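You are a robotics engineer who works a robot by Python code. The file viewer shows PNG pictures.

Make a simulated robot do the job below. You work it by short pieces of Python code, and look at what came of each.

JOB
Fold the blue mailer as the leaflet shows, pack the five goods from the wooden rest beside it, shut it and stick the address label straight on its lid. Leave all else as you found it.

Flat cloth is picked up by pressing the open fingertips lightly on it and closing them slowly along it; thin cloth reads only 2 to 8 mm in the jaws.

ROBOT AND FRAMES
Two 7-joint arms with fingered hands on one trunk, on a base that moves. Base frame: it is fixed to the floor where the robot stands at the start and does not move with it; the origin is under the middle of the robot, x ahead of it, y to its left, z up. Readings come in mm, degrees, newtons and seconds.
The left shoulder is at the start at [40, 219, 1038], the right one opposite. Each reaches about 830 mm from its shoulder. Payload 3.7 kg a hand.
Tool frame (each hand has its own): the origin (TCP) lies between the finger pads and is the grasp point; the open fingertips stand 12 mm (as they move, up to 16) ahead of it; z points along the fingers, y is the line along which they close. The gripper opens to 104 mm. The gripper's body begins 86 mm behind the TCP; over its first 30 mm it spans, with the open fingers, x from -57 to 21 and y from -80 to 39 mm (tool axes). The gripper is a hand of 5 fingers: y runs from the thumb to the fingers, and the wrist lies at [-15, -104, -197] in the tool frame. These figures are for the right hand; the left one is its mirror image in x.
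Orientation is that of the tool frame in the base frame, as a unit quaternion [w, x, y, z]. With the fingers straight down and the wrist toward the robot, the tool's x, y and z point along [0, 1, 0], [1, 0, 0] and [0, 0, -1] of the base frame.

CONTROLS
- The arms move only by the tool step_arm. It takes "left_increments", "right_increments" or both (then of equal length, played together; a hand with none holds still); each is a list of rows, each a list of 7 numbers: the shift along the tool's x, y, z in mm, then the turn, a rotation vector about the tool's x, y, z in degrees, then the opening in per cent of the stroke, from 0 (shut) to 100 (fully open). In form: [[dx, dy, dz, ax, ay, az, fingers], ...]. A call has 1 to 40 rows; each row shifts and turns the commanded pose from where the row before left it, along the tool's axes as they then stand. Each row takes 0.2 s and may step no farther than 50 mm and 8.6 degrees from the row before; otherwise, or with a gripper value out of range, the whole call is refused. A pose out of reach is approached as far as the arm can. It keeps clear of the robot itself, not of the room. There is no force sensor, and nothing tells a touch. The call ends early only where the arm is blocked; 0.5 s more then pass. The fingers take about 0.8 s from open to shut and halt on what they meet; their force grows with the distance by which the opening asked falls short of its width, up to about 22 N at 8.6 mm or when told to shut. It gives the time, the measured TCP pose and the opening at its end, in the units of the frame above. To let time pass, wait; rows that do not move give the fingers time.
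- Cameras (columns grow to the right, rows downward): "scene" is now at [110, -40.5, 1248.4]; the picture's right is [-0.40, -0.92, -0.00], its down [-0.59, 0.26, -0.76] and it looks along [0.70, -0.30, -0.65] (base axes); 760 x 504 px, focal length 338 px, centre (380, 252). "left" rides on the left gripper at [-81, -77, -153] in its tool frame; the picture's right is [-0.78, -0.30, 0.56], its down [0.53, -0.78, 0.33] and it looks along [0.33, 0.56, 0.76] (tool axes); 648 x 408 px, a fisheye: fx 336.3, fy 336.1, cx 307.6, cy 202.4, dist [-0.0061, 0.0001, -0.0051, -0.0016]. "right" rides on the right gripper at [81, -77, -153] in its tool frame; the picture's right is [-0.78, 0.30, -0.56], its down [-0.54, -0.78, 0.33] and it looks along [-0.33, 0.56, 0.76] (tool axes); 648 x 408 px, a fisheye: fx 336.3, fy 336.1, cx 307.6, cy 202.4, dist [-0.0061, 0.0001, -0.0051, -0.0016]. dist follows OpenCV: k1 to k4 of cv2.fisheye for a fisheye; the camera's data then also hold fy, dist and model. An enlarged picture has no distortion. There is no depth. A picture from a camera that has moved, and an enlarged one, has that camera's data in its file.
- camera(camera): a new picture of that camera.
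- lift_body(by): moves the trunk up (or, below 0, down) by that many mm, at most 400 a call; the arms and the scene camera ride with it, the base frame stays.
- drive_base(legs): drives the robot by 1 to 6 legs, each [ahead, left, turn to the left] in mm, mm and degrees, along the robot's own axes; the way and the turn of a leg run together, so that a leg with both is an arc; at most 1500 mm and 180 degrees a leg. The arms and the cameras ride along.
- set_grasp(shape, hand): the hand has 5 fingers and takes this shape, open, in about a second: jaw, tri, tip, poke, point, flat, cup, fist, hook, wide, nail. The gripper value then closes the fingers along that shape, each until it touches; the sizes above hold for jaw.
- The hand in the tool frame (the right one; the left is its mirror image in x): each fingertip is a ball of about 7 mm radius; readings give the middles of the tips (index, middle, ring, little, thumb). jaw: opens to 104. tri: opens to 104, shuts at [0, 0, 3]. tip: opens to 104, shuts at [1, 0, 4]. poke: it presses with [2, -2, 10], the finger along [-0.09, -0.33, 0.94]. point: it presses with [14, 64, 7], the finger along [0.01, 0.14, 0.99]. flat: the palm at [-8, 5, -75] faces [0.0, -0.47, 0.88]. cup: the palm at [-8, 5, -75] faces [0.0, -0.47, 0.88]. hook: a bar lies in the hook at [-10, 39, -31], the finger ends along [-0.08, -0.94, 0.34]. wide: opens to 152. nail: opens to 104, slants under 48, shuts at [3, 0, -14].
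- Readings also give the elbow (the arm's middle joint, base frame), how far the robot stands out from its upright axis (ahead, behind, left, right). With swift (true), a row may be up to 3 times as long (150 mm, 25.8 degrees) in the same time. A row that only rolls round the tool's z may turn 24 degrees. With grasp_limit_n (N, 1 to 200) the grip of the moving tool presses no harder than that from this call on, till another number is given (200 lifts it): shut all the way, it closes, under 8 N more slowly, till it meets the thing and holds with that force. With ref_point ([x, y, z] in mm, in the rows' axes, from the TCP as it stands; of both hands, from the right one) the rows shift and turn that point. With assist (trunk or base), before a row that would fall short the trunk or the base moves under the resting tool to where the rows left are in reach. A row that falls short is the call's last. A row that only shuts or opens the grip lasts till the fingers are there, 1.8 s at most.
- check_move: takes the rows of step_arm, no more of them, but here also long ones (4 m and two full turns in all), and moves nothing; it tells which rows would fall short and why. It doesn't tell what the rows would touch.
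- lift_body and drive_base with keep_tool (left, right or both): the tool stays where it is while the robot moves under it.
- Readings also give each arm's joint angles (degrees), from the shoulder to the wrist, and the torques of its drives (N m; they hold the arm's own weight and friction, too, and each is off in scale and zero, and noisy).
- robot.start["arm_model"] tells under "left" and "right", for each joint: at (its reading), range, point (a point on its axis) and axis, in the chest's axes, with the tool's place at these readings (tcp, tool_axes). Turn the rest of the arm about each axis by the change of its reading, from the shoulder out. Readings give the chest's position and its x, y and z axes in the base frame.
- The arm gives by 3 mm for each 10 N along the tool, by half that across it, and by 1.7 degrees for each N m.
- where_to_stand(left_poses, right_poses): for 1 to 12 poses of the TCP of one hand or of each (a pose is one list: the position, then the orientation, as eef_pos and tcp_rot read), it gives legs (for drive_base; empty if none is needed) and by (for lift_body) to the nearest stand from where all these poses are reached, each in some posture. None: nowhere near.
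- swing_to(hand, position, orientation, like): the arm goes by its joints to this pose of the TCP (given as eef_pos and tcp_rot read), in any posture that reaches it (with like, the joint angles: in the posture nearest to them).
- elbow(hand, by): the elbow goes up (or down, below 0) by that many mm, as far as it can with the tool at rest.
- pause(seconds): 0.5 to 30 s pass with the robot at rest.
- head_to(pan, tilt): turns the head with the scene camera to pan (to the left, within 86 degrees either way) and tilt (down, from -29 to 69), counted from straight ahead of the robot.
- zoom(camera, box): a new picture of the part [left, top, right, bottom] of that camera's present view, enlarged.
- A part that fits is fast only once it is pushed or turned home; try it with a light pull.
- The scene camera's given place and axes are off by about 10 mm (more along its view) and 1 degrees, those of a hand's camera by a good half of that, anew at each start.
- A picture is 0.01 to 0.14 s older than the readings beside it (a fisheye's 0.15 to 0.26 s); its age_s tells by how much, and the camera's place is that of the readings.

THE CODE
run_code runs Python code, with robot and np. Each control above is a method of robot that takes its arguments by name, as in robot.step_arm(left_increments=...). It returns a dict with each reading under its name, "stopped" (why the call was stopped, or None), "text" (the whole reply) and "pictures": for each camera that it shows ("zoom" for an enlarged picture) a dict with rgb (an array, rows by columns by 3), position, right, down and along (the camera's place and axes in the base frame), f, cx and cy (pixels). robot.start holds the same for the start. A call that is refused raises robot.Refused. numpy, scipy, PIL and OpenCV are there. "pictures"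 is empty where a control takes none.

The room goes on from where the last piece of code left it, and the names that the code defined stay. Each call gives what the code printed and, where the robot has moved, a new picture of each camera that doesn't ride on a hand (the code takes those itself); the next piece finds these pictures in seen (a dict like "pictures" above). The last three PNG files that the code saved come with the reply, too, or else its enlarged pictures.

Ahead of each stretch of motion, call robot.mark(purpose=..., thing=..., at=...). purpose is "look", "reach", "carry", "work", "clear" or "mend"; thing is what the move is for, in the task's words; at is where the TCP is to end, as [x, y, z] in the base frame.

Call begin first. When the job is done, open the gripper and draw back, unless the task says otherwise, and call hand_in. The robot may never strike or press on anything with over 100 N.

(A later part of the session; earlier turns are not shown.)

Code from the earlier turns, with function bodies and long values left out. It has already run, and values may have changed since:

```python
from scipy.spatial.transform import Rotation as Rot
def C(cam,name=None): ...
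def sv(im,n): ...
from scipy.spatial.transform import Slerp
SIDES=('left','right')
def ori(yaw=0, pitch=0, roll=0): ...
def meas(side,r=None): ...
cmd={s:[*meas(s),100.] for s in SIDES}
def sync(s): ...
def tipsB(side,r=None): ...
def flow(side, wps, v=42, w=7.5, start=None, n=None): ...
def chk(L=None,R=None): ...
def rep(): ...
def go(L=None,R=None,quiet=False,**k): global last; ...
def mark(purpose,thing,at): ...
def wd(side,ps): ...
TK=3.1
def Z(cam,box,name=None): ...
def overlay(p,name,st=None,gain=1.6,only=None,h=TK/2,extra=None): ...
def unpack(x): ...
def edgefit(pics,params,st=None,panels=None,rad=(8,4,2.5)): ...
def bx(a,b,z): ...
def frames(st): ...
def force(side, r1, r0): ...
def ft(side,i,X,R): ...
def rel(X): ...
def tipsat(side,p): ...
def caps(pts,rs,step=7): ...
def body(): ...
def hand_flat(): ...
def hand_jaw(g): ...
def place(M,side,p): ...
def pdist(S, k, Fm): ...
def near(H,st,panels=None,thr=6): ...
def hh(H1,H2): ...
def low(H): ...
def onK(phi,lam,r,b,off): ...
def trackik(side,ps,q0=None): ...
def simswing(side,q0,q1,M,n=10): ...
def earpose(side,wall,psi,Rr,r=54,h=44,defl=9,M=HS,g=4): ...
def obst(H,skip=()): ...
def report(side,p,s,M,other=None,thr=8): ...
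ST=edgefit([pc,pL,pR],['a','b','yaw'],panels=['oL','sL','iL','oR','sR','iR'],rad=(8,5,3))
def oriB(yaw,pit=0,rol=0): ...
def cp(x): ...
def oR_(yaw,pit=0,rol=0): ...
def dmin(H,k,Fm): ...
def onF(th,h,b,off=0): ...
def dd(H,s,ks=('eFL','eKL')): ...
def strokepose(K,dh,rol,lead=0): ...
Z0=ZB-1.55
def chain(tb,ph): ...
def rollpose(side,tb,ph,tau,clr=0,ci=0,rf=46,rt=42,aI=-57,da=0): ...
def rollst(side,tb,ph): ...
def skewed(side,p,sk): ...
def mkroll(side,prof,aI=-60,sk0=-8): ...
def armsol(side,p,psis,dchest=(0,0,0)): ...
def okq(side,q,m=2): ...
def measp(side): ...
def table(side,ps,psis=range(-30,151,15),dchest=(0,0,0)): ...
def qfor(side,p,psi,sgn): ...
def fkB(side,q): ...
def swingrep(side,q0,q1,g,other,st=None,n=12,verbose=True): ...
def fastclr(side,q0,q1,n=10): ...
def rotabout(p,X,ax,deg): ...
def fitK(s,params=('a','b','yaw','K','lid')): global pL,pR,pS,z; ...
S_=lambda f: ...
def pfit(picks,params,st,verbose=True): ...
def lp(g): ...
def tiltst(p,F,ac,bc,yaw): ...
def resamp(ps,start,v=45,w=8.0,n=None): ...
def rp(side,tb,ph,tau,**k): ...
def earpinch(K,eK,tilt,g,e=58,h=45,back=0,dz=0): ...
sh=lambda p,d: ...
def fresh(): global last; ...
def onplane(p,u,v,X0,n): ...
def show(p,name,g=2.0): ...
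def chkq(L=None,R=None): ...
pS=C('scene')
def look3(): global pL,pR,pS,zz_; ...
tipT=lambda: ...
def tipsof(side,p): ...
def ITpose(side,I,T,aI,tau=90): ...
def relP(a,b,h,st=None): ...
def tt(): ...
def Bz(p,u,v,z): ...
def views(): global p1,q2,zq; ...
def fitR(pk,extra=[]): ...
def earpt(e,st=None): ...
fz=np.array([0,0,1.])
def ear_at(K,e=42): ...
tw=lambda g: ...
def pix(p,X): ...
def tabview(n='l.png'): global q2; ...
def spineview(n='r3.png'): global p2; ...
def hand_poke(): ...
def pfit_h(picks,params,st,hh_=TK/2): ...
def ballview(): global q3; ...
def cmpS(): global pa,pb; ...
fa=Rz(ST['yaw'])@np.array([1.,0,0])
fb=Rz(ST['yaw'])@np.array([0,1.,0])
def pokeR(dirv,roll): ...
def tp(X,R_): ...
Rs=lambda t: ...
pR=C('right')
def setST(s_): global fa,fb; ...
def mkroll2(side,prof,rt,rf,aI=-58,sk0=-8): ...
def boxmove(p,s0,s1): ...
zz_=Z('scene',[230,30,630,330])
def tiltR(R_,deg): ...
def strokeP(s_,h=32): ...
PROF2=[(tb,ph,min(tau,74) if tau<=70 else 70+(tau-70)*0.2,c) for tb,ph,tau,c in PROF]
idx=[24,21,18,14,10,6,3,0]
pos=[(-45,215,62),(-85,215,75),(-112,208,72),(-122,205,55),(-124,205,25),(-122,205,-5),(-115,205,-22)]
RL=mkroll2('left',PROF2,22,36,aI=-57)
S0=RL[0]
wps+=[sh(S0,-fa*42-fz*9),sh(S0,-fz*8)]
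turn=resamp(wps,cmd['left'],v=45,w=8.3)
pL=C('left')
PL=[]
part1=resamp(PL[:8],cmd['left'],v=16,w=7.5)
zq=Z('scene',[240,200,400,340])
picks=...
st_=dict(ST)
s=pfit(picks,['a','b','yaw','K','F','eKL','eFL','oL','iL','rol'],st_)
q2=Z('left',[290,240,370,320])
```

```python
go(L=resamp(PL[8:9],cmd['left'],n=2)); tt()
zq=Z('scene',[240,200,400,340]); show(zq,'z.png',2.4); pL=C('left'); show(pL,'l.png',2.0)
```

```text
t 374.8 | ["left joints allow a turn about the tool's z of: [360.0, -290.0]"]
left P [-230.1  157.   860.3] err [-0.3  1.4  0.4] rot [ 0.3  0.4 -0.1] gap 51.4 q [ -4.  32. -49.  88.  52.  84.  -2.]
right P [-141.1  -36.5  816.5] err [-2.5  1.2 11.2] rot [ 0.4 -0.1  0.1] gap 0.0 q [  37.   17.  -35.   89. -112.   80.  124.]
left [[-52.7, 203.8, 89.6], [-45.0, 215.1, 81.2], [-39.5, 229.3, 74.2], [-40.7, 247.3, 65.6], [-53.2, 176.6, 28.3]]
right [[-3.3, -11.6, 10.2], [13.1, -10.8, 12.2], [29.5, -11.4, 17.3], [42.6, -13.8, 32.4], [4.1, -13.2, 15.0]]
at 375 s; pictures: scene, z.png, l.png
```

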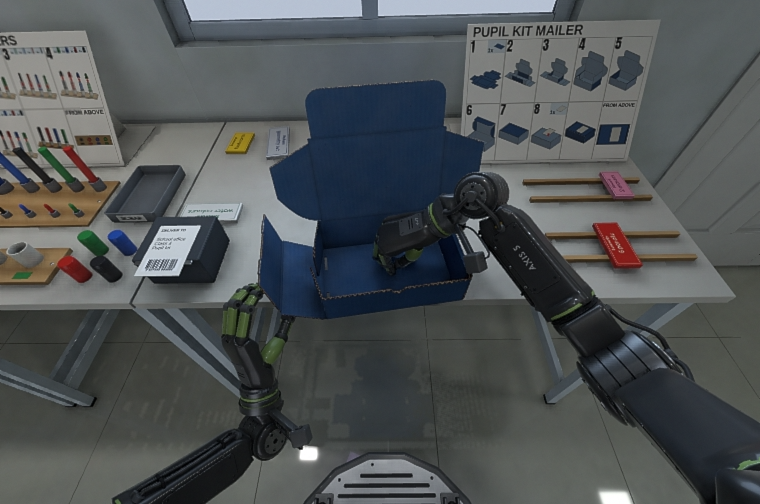

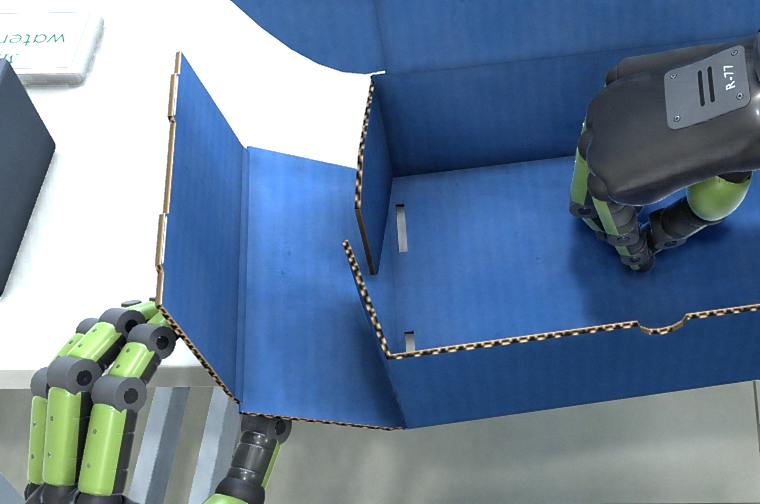

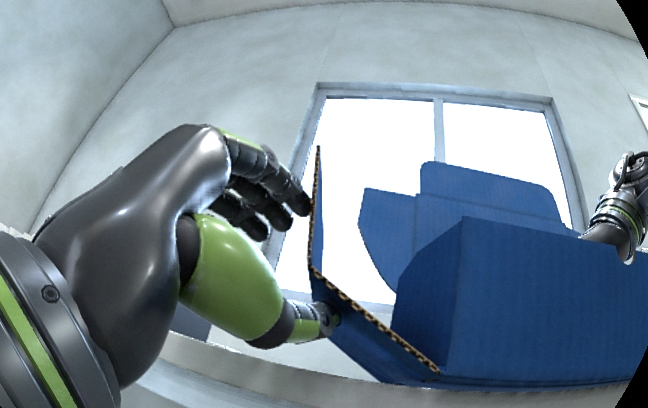

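```python
setST(dict(a=-143.5,b=-25.5,yaw=9.3,K=87.5,F=84,eKL=80,eFL=76))
def earmax(p,k):
    H=place(hand_jaw(p[2]),'left',p)
    for ang in np.arange(60,150,1.):
        st_=dict(ST); st_[k]=ang; Fm=frames(st_)
        ok=True
        for n in ('thumb','index','middle','ring','little'):
            d,Q,sd=pdist(H[n],k,Fm); m=(Q[:,1]>121)&(d<25)
            if np.any(d<-0.3) or np.any(m&(sd>0)&(np.hypot(d+H[n][:,3]+TK/2,0)-np.abs(sd)<0.5)): ok=False
        if ok: return ang
Pm_,Rm_=meas('right'); HRh=place(hand_jaw(0),'right',(Pm_,Rm_,0))
for yw,pit,a0 in ((0,8,0),(0,8,3),(4,8,3),(0,14,5)):
    Re=oriB(yw,pit,0)
    print(yw,pit,a0,[(s_,earmax((bx(a0,s_,Z0+56),Re,68),'eFL'),earmax((bx(a0,s_,Z0+56),Re,68),'eKL')) for s_ in (125,112,106,102)])
p=(bx(3,104,Z0+56),oriB(0,8,0),68); H=place(hand_jaw(68),'left',p); print(hh(H,HRh),near(H,ST,['lid','dL','K','F'],thr=25)[:3],wd('left',[p]))
p=(bx(3,160,Z0+56),oriB(0,8,0),68); H=place(hand_jaw(68),'left',p); print(near(H,ST,thr=25)[:3])
```

```text
0 8 0 [(125, np.float64(101.0), np.float64(107.0)), (112, np.float64(121.0), np.float64(125.0)), (106, np.float64(128.0), np.float64(132.0)), (102, np.float64(133.0), np.float64(136.0))]
0 8 3 [(125, np.float64(100.0), np.float64(109.0)), (112, np.float64(118.0), np.float64(128.0)), (106, np.float64(126.0), np.float64(135.0)), (102, np.float64(130.0), np.float64(139.0))]
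4 8 3 [(125, np.float64(105.0), np.float64(104.0)), (112, np.float64(123.0), np.float64(124.0)), (106, np.float64(130.0), np.float64(132.0)), (102, np.float64(60.0), np.float64(136.0))]
0 14 5 [(125, np.float64(101.0), np.float64(108.0)), (112, np.float64(120.0), np.float64(127.0)), (106, np.float64(127.0), np.float64(134.0)), (102, np.float64(132.0), np.float64(138.0))]
(69, 'cam', 'cam') [(18.6, 'dL', 'ring', [167, 134], 'in'), (21.6, 'dL', 'little', [178, 148], 'in'), (22.2, 'dL', 'middle', [160, 123], 'in')] [339.]
[(17.4, 'eFL', 'thumb', [-152, 167], 'out'), (17.4, 'eKL', 'index', [150, 160], 'out'), (19.4, 'dL', 'index', [185, 153], 'in')]
at 375 s; pictures: none, as the robot has not moved
```

```python
Re=oriB(6,12,0)
def earP(s_,h=56,g=68): return (bx(2,s_,Z0+h),Re,g)
p=cmd['left']; print((rel(p[0])-[0,0,Z0]).round(0))
sl=Slerp([0,1],Rot.from_matrix([p[1],Re])); Rs=lambda t: sl(t).as_matrix()
print(np.degrees(Rot.from_matrix(Re@p[1].T).magnitude()))
off=[sh(p,fb*7-fz*13),sh(p,fb*10-fz*18-fa*22),sh(p,fb*10-fz*18-fa*48)]
wps=[(bx(-108,195,Z0+62),Rs(0.25),55),(bx(-70,185,Z0+82),Rs(0.6),64),(bx(-15,172,Z0+70),Rs(0.92),68),earP(160)]
tr=flow('left',wps,v=40,w=8,start=off[-1])
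stroke=[earP(s_) for s_ in (138,118,108,108)]
st_=dict(ST); st_.update(oL=5,sL=15,iL=5)
for q in tr: 
    H=place(hand_jaw(q[2]),'left',q); print((rel(q[0])-[0,0,Z0]).round(0),wd('left',[q])[0],near(H,st_,thr=15)[:1],hh(H,HRh)[0])
print(chkq(L=off+tr+stroke))
```

```text
[-56. 193.  58.]
94.01470816558391
[-106.  200.   48.] 433.0 [] 181
[-108.  197.   55.] 397.0 [] 182
[-108.  195.   62.] 361.0 [] 183
[-105.  193.   68.] 326.0 [] 183
[-96. 191.  75.] 294.0 [] 179
[-84. 188.  79.] 267.0 [] 171
[-72. 186.  82.] 247.0 [] 164
[-60. 183.  81.] 236.0 [] 158
[-47. 180.  79.] 237.0 [] 152
[-32. 177.  75.] 249.0 [] 148
[-16. 172.  70.] 273.0 [] 134
[  2. 160.  56.] 311.0 [(12.4, 'eFL', 'thumb', [-152, 164], 'out')] 103
check 19 : every row is in reach
at 375 s; pictures: scene
```

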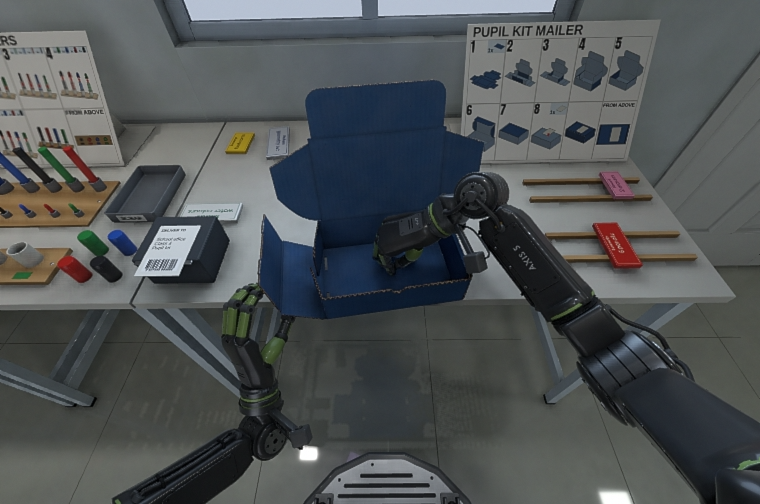

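```python
mark('mend','left ears of the mailer (crease them further)',earP(108)[0])
go(L=off); tt()
zq=Z('scene',[220,200,400,350]); show(zq,'z.png',2.4); pL=C('left'); show(pL,'l.png',2.0)
```

```text
t 376.0 | ["left joints allow a turn about the tool's z of: [360.0, -290.0]"]
left P [-277.8  157.9  843.6] err [1.  0.2 1.7] rot [-0.3  0.   0. ] gap 49.0 q [ -9.  32. -50.  88.  48.  90.  -2.]
right P [-141.1  -35.9  814.3] err [-2.4  1.8  9. ] rot [ 0.4 -0.1  0.1] gap 0.0 q [  37.   17.  -35.   89. -112.   80.  124.]
left [[-101.6, 211.8, 72.0], [-92.6, 224.9, 64.3], [-87.0, 239.0, 57.2], [-88.2, 256.9, 48.4], [-101.2, 184.9, 14.0]]
right [[-5.4, -9.4, 8.3], [12.3, -9.4, 10.0], [28.7, -10.1, 15.1], [41.8, -12.5, 30.2], [3.3, -11.7, 12.8]]
at 376 s; pictures: scene, z.png, l.png
```

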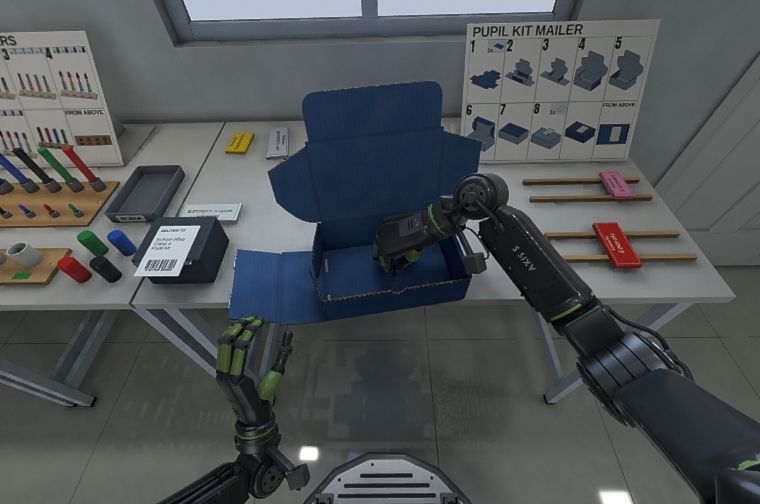

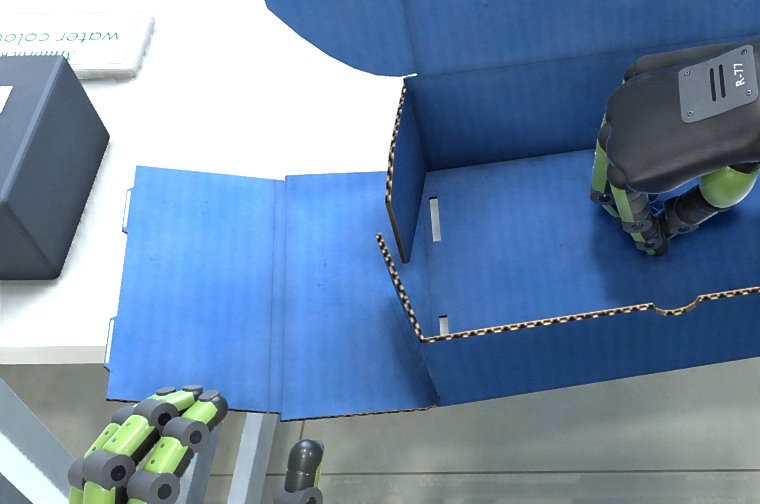

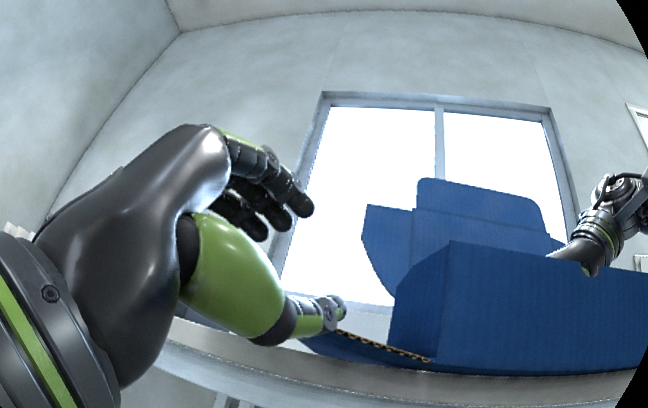

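```python
s4=edgefit([zq],['a','b','yaw','oL','iL'],dict(ST,oL=7,sL=8,iL=4),panels=['oL','iL','sL'],rad=(8,5,3))
setST({k:float(s4[k]) for k in ['b','yaw']}); Re=oriB(6,12,0)
wps=[(bx(-100,197,Z0+66),Rs(0.22),55),(bx(-45,188,Z0+80),Rs(0.58),64),(bx(-8,174,Z0+68),Rs(0.9),68),earP(160)]
tr=flow('left',wps,v=40,w=8)
stroke=[earP(s_) for s_ in (138,118,108,108,108)]
print([int(w) for w in wd('left',tr)],min(near(place(hand_jaw(q[2]),'left',q),s4,thr=60)[0] for q in tr),chkq(L=tr+stroke))
go(L=tr+stroke); tt()
zq=Z('scene',[260,200,400,340]); show(zq,'z.png',2.4); pL=C('left'); show(pL,'l.png',2.0)
```

```text
{'a': -143.6, 'b': -28.9, 'yaw': 9.2, 'oL': 9.2, 'iL': 8.1} [67] res 0.16
[430, 392, 357, 326, 299, 277, 261, 253, 253, 263, 281, 311] (12.4, 'eFL', 'thumb', [-152, 164], 'out') check 17 : every row is in reach
t 379.6 | ["left joints allow a turn about the tool's z of: [10.0, -30.0]"]
left P [-158.4   77.1  861.3] err [ 0.5 -0.9  3. ] rot [-0.4 -0.   0. ] gap 70.3 q [  19.    6.  -36.  122.  158.  100. -137.]
right P [-141.   -35.9  814.3] err [-2.3  1.7  9. ] rot [ 0.5 -0.1  0.1] gap 0.0 q [  37.   17.  -35.   89. -112.   80.  124.]
left [[44.9, 105.4, 63.3], [42.9, 122.7, 63.7], [41.6, 139.6, 68.6], [38.2, 154.1, 81.0], [-39.3, 102.3, 47.1]]
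right [[-4.7, -6.1, 8.3], [13.0, -6.1, 10.0], [29.4, -6.7, 15.1], [42.5, -9.2, 30.2], [4.1, -7.5, 12.3]]
at 380 s; pictures: scene, z.png, l.png
```

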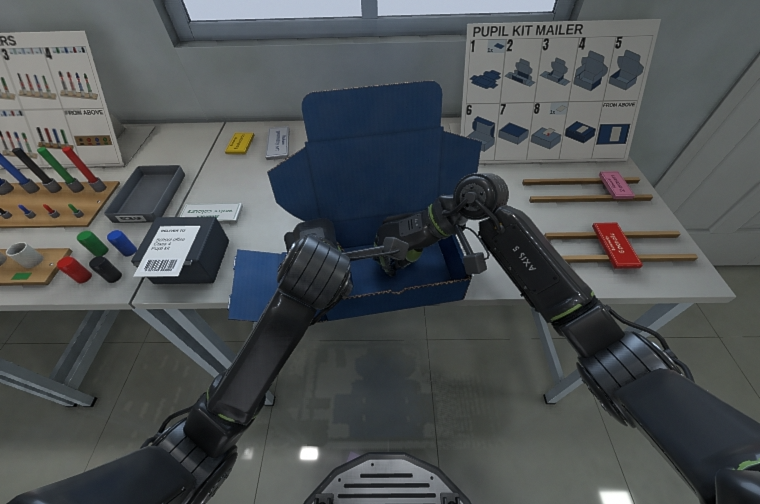

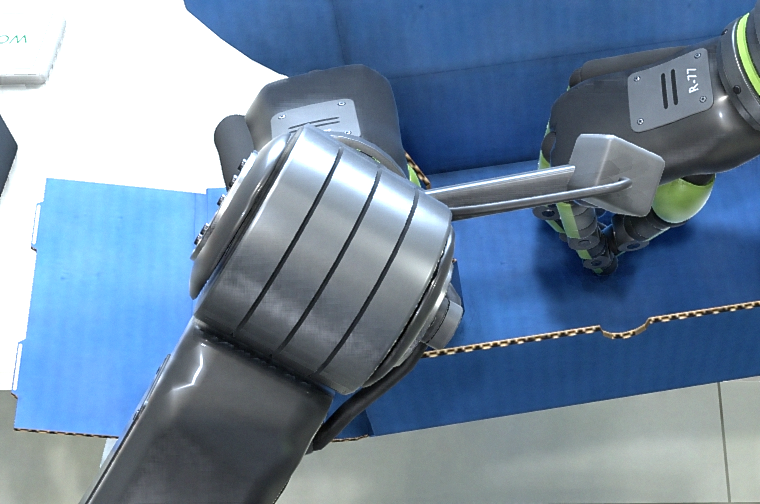

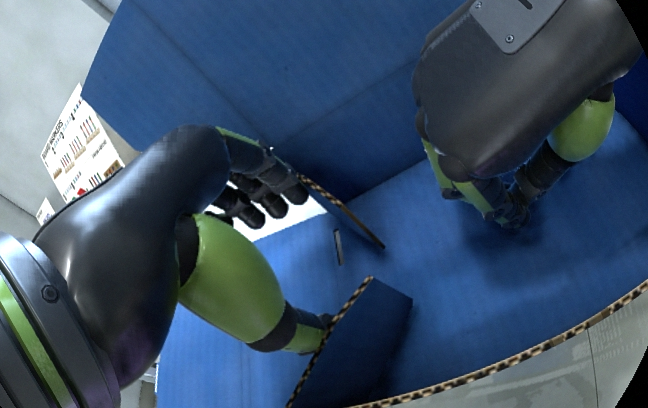

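```python
st_=dict(ST); st_.update(eFL=122,eKL=122)
s=pfit([(pL,'eKL',85.3,194.9,384,248),(pL,'eFL',-139.6,194.9,370,278),(pL,'eFL',-85.3,194.9,412,300),(pL,'base',58.2,116.9,337,229),(pL,'base',25.4,116.9,341,265)],['a','b','eKL','eFL'],st_)
go(L=[earP(122),earP(145),earP(160)],quiet=True)
q1=Z('left',[280,150,520,408]); show(q1,'l.png',2.2); st_.update(eFL=92,eKL=92); overlay(q1,'l2.png',st_,2.2)
```

```text
{'a': -143.2, 'b': -26.5, 'eKL': 123.6, 'eFL': 133.0} [ 0.  0.  1. -0. -0. -1. -1.  1.  0.  0.]
at 381 s; pictures: scene, l.png, l2.png
```

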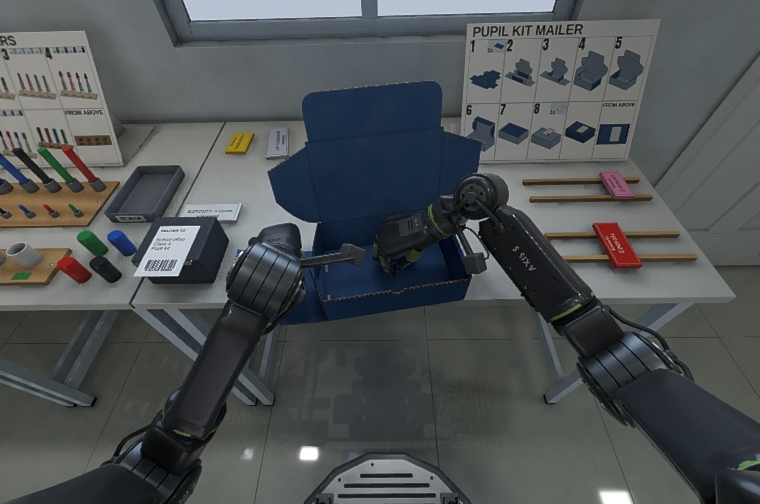

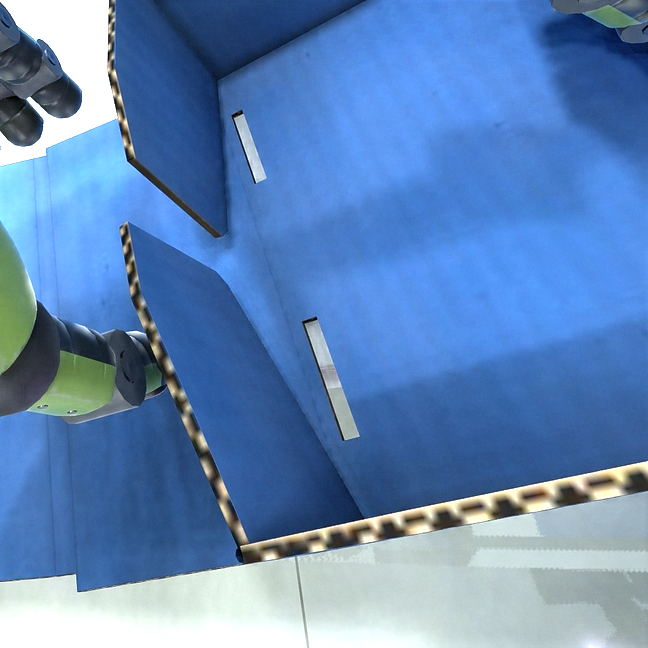

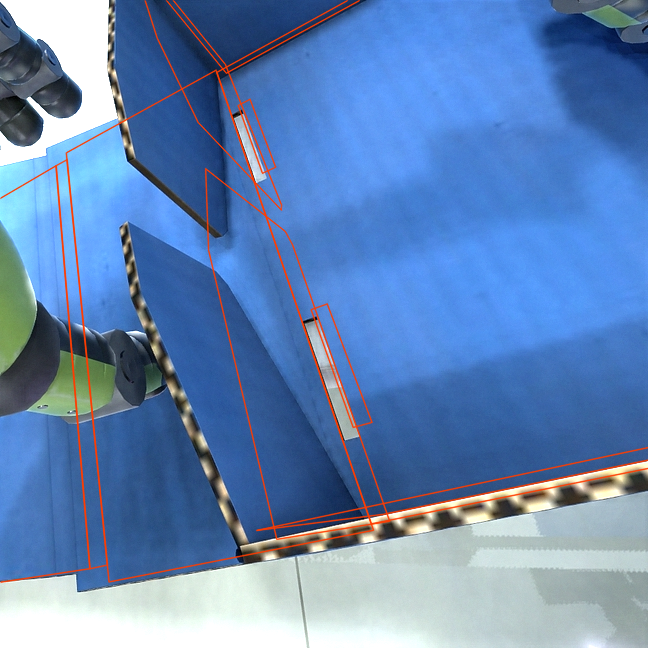

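```python
picks=[(q1,'base',58.2,114.4,242,110),(q1,'base',25.4,114.4,267,180),(q1,'base',25.4,119.4,255,183),(q1,'base',-25.4,114.4,316,317),(q1,'base',-58.2,114.4,359,437),(q1,'base',-58.2,119.4,343,441),
(q1,'eKL',139.6,194.9,132,160),(q1,'eKL',85.3,194.9,217,235),(q1,'eFL',-139.6,194.9,125,224),(q1,'eFL',-85.3,194.9,214,271),(q1,'F',-157.3,120.4,243,553),(q1,'oL',-80.5,202,78,590),(q1,'oL',80.5,202,47,149)]
s=pfit(picks,['a','b','yaw','K','F','eKL','eFL','oL'],dict(ST,oL=8))
last=robot.pause(seconds=0.5); tt()
```

```text
{'a': -146.1, 'b': -25.0, 'yaw': 9.2, 'K': 87.4, 'F': 84.5, 'eKL': 79.3, 'eFL': 76.8, 'oL': 8.6} [ 0. -0.  0. -1. -0.  0.  0. -0.  0. -1. -0. -0. -1. -0.  1.  1. -1. -1.  0.  1. -1.  0.  0.  0. -0. -0.]
left [[46.3, 158.8, 63.7], [44.3, 176.2, 63.3], [43.0, 193.1, 68.2], [39.6, 207.6, 80.6], [-38.7, 156.2, 46.7]]
right [[-4.7, -6.1, 8.3], [13.0, -6.1, 10.0], [29.4, -6.7, 15.1], [42.5, -9.2, 30.2], [4.1, -7.5, 12.3]]
at 381 s; pictures: scene
```

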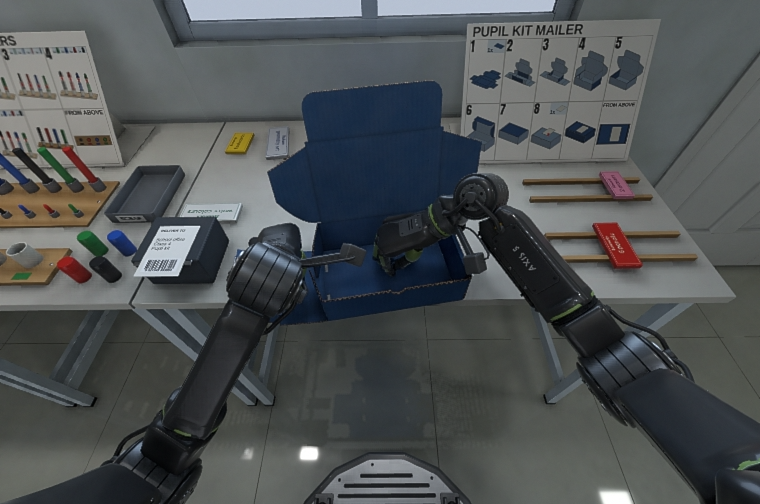

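```python
setST({k:float(s[k]) for k in ['a','b','yaw','K','F','eKL','eFL','oL']}); ST.update(a=-145.3,sL=8,iL=5)
def TIpose_r(T,I,aT,g=None):
    # right hand, thumb tip at T=(b,h), index tip at I=(b,h), both rel to the box
    d=np.array(I,float)-np.array(T,float); L=np.linalg.norm(d); be=np.degrees(np.arctan2(d[1],d[0]))
    R_=oriB(90,be,0); g=(L-15.5)/1.035 if g is None else g
    return (bx(aT,T[0],Z0+T[1])-R_@np.array([0,-8-0.52*g,2.3]),R_,float(min(g,100)))
Lq=TIpose_r((42,8.5),(147.5,63),-50); print(Lq[2],(rel(Lq[0])-[0,0,Z0]).round(0),wd('right',[Lq]))
H=place(hand_jaw(Lq[2]),'right',Lq); print(near(H,ST,thr=15))
Lc=TIpose_r((42,8.5),(132.5,62),-50); H=place(hand_jaw(Lc[2]),'right',Lc); print(Lc[2],near(H,dict(ST,eFL=91,oL=68,sL=12,iL=8),thr=15))
p=cmd['right']
wr_=[(p[0]+fz*22,p[1],10),(Lq[0]+fz*42-fb*55+fa*20,oriB(87,20,0),65),(Lq[0]+fz*34-fb*6,Lq[1],100),(Lq[0]+fz*14,Lq[1],100),(Lq[0]+fz*1,Lq[1],100)]
Rr=flow('right',wr_,v=22,w=5)
# left back under the panel
def rollL(tb,ph,tau,clr=0,rf=34,rt=22,ci=0,aI=-57): return skewed('left',rollpose('left',tb,ph,tau,clr=clr,rf=rf,rt=rt,aI=aI,ci=ci),-8*np.clip(1-tb/65,0,1))
S0=rollL(8.6,12,16,clr=6,ci=6)
sl=Slerp([0,1],Rot.from_matrix([S0[1],cmd['left'][1]])); Rs=lambda t: sl(t).as_matrix()
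wps=[(bx(-10,185,Z0+72),Rs(0.88),66),(bx(-50,198,Z0+80),Rs(0.64),60),(bx(-105,205,Z0+62),Rs(0.36),52),(bx(-120,208,Z0+25),Rs(0.12),48),sh(S0,-fa*42),S0]
Ll=flow('left',wps,v=42,w=8.2)
print(len(Ll),len(Rr),chkq(L=Ll,R=[cmd['right']]*4+Rr))
Rr=[tuple(cmd['right'])]*4+Rr
for i in range(max(len(Ll),len(Rr))):
    a_,b_=Ll[min(i,len(Ll)-1)],Rr[min(i,len(Rr)-1)]; Ha=place(hand_jaw(a_[2]),'left',a_); Hb=place(hand_jaw(b_[2]),'right',b_)
    print(i,int(wd('left',[a_])[0]),hh(Ha,Hb)[0],[x[:3] for x in near(Ha,ST,thr=12)[:1]],[x[:3] for x in near(Hb,ST,thr=8)[:1]])
```

```text
99.75413162465456 [-50.  94.  38.] [465.]
[(-4.4, 'eFL', 'middle', [-152, 169], 'out'), (-2.0, 'eFL', 'ring', [-144, 185], 'out'), (-1.0, 'base', 'thumb', [-50, 43], 'in'), (-0.2, 'eFL', 'index', [-153, 151], 'out'), (5.7, 'eFL', 'little', [-140, 194], 'in'), (14.5, 'eKL', 'little', [140, 195], 'in')]
86.59987519129372 [(-4.5, 'eFL', 'middle', [-152, 167], 'out'), (-3.9, 'eFL', 'index', [-153, 150], 'out'), (-1.0, 'base', 'thumb', [-50, 42], 'in'), (-0.9, 'eFL', 'ring', [-146, 181], 'out'), (2.9, 'eFL', 'little', [-140, 194], 'out'), (4.3, 'oL', 'middle', [-39, 183], 'in'), (4.6, 'oL', 'index', [-56, 183], 'in'), (6.7, 'oL', 'ring', [-22, 186], 'in'), (13.2, 'sL', 'ring', [-23, 202], 'in'), (14.0, 'sL', 'index', [-56, 202], 'in'), (14.0, 'sL', 'middle', [-39, 202], 'in')]
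15 9 check 15 : every row is in reach
0 281 139 [] [(-9.1, 'base', 'thumb')]
1 261 153 [] [(-9.1, 'base', 'thumb')]
2 247 157 [] [(-9.1, 'base', 'thumb')]
3 240 161 [] [(-9.1, 'base', 'thumb')]
4 240 161 [] []
5 247 160 [] []
6 261 151 [] []
7 282 138 [] []
8 307 121 [] []
9 336 103 [] []
10 367 91 [] []
11 399 86 [] []
12 435 77 [] [(-4.0, 'eFL', 'middle')]
13 466 76 [] [(-4.0, 'eFL', 'middle')]
14 476 62 [(6.0, 'oL', 'thumb')] [(-4.0, 'eFL', 'middle')]
at 381 s; pictures: scene
```

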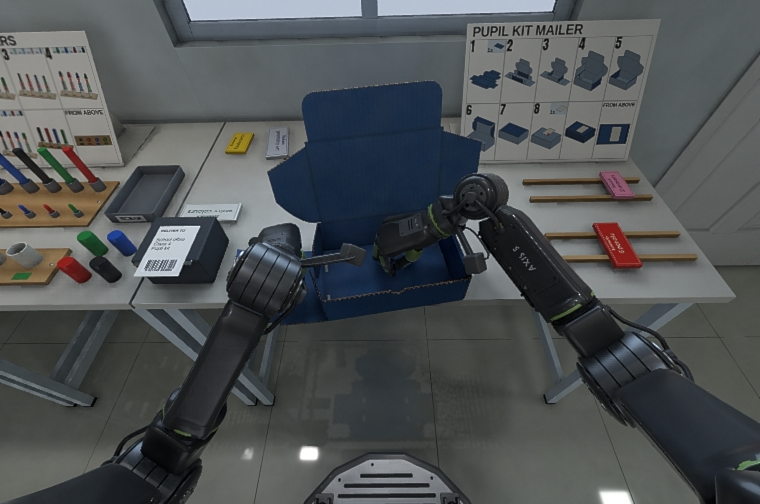

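```python
import datetime, inspect
print(ST)
print(cmd)
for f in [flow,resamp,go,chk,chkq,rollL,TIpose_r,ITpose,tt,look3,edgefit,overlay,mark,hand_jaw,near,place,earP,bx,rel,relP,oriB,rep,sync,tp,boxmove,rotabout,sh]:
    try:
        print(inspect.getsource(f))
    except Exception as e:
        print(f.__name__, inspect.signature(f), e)
```

```text
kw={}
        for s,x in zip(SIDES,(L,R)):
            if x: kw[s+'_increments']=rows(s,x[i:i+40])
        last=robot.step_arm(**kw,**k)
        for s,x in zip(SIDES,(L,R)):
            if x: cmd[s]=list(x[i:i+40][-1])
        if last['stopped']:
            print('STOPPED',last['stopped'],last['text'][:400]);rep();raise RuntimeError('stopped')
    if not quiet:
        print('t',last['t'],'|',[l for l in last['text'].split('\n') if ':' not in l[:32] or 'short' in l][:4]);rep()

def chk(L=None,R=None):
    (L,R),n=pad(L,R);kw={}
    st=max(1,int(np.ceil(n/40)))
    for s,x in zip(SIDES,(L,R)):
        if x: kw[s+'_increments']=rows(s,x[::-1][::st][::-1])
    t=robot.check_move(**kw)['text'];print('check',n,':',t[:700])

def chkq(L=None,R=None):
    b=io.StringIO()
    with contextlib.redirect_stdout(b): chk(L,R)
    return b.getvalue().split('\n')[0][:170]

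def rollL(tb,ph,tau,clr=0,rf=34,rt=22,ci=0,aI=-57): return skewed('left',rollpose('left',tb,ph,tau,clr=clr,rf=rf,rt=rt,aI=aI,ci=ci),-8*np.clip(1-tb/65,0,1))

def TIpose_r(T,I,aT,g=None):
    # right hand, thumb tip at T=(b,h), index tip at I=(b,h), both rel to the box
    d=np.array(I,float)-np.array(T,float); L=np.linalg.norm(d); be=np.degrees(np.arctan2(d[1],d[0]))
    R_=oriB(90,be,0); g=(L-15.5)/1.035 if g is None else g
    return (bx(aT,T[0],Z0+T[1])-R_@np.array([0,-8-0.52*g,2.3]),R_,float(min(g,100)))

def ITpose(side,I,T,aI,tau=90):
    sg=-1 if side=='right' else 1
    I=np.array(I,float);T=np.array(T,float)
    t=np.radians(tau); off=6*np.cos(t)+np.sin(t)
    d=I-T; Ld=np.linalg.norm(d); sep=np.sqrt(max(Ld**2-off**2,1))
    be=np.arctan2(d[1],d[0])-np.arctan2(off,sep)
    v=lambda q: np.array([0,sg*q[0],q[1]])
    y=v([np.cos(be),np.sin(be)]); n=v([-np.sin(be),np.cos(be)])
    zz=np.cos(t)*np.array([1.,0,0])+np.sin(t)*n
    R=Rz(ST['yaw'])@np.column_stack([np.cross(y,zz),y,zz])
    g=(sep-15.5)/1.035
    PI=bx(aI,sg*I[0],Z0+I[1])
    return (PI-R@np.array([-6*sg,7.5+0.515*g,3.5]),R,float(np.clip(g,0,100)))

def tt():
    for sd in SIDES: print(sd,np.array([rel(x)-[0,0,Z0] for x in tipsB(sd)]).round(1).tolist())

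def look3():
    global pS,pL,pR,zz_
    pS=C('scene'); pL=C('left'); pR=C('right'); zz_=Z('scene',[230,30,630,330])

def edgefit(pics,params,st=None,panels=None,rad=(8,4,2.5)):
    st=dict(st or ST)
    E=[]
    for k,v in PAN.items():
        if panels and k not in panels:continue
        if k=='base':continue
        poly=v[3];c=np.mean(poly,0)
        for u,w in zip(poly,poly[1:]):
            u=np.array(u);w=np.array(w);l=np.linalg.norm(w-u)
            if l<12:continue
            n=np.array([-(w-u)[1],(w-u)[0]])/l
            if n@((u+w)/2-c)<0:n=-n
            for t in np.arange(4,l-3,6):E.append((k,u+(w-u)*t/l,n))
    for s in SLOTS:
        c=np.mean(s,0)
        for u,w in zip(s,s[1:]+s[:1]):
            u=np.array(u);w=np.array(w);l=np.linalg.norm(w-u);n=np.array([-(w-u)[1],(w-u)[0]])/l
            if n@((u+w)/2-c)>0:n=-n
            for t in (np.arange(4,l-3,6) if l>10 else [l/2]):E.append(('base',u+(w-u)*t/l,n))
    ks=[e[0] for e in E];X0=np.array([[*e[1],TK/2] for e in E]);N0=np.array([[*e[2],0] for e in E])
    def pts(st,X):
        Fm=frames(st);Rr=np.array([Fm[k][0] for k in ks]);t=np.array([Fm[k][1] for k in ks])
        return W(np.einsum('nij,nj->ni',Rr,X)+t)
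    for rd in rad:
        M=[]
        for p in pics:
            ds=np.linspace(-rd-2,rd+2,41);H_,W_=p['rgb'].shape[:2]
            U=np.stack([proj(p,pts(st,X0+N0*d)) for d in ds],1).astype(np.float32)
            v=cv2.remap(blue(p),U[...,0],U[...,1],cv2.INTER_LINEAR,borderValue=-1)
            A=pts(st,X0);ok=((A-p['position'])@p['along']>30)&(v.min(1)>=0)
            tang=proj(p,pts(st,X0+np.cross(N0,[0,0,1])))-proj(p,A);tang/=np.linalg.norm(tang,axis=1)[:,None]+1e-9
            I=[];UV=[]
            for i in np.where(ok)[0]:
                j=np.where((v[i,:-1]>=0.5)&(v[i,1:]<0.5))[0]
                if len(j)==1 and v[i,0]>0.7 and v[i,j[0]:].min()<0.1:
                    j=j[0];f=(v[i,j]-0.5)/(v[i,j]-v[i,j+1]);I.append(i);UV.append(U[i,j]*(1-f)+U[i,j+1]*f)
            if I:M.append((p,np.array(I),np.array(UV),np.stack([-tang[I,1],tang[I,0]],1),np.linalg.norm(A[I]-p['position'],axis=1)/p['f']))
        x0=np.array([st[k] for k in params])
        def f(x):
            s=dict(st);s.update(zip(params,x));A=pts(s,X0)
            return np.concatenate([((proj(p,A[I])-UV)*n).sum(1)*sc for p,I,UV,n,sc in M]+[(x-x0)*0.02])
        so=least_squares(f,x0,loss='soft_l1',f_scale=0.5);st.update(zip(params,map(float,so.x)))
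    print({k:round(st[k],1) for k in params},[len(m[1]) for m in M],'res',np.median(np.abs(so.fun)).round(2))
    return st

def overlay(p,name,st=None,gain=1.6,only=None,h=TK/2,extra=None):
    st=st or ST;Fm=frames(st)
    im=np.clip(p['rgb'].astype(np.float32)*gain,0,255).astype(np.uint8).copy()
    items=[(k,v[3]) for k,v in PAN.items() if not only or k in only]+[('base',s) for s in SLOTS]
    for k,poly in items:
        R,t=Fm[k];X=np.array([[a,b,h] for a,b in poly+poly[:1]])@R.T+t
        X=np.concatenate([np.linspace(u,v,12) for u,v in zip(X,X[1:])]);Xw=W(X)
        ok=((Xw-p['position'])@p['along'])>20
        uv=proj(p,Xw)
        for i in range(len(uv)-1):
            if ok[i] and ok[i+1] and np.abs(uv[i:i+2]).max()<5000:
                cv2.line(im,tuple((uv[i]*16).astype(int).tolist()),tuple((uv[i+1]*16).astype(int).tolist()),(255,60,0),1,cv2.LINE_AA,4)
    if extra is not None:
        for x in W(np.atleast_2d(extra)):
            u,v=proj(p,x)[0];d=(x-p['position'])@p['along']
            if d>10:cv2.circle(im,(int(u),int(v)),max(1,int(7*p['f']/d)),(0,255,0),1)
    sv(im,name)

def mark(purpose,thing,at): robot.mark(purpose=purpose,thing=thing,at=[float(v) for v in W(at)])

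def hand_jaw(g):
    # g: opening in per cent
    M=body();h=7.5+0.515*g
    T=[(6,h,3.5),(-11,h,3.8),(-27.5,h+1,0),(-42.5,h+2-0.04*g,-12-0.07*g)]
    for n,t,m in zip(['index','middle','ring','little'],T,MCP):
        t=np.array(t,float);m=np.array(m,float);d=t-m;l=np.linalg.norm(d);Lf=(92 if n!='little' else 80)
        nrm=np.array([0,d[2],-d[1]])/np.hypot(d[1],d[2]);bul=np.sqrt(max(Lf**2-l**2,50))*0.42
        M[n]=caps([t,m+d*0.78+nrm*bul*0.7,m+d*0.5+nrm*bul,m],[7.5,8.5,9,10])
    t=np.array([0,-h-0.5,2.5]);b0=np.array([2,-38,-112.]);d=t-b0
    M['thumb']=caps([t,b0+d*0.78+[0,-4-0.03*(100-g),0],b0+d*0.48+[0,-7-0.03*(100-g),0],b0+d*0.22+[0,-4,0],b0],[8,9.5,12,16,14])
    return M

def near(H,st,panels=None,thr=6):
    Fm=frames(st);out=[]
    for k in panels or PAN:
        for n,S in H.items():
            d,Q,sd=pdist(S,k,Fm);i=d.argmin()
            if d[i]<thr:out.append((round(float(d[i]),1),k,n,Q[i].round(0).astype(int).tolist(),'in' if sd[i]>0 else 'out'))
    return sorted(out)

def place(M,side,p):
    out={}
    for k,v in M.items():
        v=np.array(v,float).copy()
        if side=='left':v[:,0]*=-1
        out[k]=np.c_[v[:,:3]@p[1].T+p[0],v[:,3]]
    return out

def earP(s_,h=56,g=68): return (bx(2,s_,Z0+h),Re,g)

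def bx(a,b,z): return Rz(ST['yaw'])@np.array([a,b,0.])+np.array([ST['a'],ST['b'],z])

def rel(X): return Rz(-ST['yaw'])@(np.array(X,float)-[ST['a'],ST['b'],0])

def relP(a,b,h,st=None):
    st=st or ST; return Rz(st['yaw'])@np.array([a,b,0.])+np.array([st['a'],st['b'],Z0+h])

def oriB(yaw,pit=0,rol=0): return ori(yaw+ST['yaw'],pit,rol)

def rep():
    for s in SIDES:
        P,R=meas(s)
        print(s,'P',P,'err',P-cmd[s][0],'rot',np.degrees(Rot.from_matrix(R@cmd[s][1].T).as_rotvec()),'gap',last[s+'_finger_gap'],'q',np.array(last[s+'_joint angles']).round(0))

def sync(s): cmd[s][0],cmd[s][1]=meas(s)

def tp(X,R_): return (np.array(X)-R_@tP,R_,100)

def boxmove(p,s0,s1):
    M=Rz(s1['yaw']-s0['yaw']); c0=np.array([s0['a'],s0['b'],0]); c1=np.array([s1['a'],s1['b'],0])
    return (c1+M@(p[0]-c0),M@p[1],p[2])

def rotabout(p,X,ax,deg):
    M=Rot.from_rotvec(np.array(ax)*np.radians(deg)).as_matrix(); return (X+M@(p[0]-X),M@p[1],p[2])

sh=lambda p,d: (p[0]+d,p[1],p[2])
at 381 s; pictures: none, as the robot has not moved
```

```python
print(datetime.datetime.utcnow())
print({k:round(v,1) for k,v in ST.items()})
for s in SIDES: print(s,cmd[s][0].round(1),cmd[s][2])
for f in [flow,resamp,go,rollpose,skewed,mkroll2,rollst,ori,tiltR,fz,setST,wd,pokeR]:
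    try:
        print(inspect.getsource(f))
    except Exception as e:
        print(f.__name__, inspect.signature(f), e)
print(PROF2)
look3()
```

```text
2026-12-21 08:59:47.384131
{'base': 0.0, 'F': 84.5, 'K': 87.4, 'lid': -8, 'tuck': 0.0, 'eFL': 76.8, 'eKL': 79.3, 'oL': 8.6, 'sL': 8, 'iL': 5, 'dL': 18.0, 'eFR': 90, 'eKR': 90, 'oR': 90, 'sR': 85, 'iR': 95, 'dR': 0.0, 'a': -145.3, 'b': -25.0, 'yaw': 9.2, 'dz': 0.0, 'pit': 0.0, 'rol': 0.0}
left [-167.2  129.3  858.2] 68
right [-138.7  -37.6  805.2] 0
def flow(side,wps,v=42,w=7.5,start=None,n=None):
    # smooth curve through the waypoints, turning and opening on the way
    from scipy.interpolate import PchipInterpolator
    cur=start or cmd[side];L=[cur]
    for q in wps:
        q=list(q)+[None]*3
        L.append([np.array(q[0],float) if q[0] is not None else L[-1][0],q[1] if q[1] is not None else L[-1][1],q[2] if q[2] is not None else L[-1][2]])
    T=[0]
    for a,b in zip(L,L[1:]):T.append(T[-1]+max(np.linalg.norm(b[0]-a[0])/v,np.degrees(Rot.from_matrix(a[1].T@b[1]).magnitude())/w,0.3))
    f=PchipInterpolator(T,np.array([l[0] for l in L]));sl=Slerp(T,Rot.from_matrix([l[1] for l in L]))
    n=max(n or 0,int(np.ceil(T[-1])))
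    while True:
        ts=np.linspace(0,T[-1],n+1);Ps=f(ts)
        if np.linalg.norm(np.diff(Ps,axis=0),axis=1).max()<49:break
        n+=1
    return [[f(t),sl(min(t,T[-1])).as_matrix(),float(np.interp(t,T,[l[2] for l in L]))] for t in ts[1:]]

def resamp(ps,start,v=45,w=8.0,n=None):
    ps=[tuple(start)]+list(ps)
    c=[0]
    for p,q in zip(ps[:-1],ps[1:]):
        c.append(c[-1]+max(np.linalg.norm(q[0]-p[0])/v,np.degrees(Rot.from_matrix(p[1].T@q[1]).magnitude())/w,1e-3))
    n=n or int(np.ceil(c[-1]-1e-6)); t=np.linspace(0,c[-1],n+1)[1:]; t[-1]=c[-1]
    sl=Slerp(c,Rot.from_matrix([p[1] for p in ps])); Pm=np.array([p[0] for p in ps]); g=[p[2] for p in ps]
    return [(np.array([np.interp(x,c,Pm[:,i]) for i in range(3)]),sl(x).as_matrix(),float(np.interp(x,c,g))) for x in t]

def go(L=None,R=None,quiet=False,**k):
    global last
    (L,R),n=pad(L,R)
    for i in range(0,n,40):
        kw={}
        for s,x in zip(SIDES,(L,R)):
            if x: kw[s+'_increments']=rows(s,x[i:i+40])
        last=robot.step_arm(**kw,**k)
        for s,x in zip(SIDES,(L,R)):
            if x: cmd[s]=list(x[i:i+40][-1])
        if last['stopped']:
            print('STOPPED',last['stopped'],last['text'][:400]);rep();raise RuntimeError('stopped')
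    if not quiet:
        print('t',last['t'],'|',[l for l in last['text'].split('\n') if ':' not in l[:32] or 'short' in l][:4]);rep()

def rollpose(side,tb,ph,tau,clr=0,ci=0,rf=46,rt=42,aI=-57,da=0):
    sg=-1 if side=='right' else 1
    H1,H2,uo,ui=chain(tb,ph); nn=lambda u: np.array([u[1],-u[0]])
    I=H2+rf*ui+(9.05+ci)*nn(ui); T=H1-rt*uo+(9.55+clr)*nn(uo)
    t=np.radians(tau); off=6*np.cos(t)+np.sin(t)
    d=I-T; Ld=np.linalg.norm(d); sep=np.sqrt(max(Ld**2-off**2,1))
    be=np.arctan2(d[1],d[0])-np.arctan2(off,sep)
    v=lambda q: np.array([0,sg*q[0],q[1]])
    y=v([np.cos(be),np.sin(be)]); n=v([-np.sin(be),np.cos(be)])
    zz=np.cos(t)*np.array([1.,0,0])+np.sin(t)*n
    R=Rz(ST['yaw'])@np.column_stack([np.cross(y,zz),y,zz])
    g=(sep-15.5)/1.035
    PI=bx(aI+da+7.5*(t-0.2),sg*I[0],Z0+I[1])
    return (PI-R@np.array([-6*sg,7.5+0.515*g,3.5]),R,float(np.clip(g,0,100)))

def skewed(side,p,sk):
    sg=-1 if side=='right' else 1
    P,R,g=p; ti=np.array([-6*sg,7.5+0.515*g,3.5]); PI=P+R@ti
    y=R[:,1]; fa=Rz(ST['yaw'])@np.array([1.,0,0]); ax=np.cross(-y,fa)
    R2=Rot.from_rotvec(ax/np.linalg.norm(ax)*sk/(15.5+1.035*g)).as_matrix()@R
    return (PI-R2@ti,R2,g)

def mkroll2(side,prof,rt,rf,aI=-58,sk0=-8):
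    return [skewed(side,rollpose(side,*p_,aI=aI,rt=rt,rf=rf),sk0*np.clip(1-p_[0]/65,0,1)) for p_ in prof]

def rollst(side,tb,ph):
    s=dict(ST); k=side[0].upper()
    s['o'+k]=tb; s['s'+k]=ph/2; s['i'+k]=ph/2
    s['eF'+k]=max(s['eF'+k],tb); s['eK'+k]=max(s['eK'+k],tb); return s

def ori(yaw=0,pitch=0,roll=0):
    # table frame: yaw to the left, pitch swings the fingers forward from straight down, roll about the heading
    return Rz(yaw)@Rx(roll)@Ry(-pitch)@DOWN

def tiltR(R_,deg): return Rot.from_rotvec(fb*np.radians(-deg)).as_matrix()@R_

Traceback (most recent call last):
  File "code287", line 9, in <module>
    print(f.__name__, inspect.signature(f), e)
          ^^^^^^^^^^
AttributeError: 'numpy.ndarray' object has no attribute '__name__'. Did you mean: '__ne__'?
at 381 s; pictures: none, as the robot has not moved
```

```python
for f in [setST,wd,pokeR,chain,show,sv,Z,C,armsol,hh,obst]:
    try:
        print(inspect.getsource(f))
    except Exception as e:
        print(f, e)
print(PROF2)
look3()
show(zz_,'a',1.5);show(pL,'b',1.6);show(pR,'c',1.6)
```

```text
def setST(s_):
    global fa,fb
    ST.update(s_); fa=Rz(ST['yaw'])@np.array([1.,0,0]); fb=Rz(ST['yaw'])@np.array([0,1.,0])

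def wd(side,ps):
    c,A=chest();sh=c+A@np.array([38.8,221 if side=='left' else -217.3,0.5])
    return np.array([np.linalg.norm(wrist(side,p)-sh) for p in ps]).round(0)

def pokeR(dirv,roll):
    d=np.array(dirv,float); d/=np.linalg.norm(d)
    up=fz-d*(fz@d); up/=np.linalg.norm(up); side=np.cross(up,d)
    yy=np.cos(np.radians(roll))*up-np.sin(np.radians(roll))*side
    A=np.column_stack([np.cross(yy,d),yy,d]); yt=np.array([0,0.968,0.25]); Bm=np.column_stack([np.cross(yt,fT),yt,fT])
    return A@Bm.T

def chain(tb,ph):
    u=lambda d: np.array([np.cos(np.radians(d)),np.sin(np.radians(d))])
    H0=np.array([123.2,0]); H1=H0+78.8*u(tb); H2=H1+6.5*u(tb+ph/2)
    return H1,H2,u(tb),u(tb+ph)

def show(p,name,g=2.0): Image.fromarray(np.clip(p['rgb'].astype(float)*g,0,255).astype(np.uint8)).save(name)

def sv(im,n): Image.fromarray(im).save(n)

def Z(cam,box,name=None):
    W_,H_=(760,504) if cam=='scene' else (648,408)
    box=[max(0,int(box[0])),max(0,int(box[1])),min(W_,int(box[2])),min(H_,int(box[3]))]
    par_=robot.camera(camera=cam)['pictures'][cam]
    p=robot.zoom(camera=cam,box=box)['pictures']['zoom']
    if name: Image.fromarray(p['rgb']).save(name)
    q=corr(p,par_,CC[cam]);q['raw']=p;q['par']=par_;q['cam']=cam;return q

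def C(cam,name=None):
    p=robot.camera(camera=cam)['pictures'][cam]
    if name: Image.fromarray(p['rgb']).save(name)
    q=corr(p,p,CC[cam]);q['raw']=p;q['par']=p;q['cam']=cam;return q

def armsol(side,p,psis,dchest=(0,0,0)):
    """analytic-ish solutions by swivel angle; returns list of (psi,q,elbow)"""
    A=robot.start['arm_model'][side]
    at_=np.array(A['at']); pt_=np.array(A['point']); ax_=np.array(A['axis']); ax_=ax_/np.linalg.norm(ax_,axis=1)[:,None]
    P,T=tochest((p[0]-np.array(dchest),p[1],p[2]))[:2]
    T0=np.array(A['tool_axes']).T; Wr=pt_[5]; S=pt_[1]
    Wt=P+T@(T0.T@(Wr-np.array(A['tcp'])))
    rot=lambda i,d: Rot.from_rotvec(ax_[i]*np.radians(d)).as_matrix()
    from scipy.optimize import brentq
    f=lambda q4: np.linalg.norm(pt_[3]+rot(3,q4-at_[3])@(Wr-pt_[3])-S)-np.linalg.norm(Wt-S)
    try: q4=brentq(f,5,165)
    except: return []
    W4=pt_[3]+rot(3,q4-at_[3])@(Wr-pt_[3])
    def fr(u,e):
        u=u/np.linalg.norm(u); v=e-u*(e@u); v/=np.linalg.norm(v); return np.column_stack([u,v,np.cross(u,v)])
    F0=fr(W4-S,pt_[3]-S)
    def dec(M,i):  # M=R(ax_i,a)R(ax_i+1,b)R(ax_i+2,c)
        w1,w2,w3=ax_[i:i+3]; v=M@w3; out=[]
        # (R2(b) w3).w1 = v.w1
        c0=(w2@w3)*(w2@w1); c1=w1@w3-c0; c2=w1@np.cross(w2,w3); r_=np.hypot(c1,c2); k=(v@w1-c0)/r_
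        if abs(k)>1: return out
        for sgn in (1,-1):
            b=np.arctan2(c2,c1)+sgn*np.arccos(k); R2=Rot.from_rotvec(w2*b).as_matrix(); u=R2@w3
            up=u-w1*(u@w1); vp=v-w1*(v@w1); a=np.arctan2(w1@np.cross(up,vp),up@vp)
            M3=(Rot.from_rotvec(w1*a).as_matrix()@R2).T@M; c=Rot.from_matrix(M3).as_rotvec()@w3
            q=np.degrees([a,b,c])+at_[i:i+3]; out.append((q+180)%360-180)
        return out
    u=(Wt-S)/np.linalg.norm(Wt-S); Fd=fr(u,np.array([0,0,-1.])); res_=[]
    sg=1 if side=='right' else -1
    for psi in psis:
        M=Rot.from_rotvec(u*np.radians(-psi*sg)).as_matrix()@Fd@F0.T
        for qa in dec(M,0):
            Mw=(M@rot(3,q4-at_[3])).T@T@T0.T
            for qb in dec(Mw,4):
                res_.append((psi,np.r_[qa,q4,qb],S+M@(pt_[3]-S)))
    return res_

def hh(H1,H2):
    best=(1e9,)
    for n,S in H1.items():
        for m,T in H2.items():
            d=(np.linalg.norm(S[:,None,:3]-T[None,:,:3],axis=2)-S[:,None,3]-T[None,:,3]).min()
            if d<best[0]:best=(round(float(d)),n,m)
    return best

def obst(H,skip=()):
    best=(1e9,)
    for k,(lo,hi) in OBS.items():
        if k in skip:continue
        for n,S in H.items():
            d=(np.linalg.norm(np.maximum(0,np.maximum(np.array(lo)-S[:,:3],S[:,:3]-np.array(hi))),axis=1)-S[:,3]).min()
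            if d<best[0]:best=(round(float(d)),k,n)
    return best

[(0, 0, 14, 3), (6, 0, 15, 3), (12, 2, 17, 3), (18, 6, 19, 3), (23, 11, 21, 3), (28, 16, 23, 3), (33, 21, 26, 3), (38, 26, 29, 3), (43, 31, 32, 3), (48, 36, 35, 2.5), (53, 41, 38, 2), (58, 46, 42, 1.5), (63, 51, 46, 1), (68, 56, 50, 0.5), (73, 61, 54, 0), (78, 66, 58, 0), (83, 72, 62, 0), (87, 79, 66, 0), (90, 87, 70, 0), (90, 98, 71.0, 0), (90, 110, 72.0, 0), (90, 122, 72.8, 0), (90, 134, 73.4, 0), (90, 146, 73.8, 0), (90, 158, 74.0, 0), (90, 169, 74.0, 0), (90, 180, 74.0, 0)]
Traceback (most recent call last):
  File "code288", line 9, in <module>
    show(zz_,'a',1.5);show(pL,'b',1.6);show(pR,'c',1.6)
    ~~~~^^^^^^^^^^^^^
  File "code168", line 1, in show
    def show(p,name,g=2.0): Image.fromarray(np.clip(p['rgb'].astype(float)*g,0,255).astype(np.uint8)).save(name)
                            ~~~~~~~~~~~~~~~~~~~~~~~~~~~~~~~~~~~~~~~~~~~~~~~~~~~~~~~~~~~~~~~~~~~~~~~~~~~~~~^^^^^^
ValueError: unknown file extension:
at 381 s; pictures: 1317_zoom.png
```

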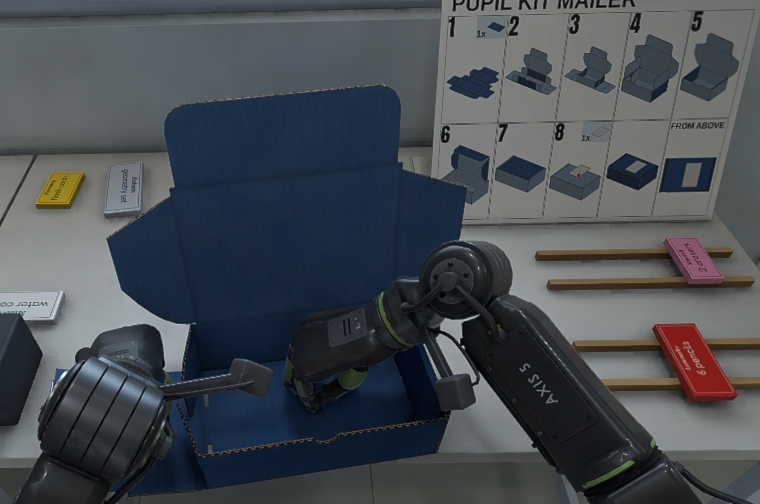

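```python
show(pS,'a.png',1.5);show(pL,'b.png',1.6);show(pR,'c.png',1.6)
```

```text
at 381 s; pictures: a.png, b.png, c.png
```

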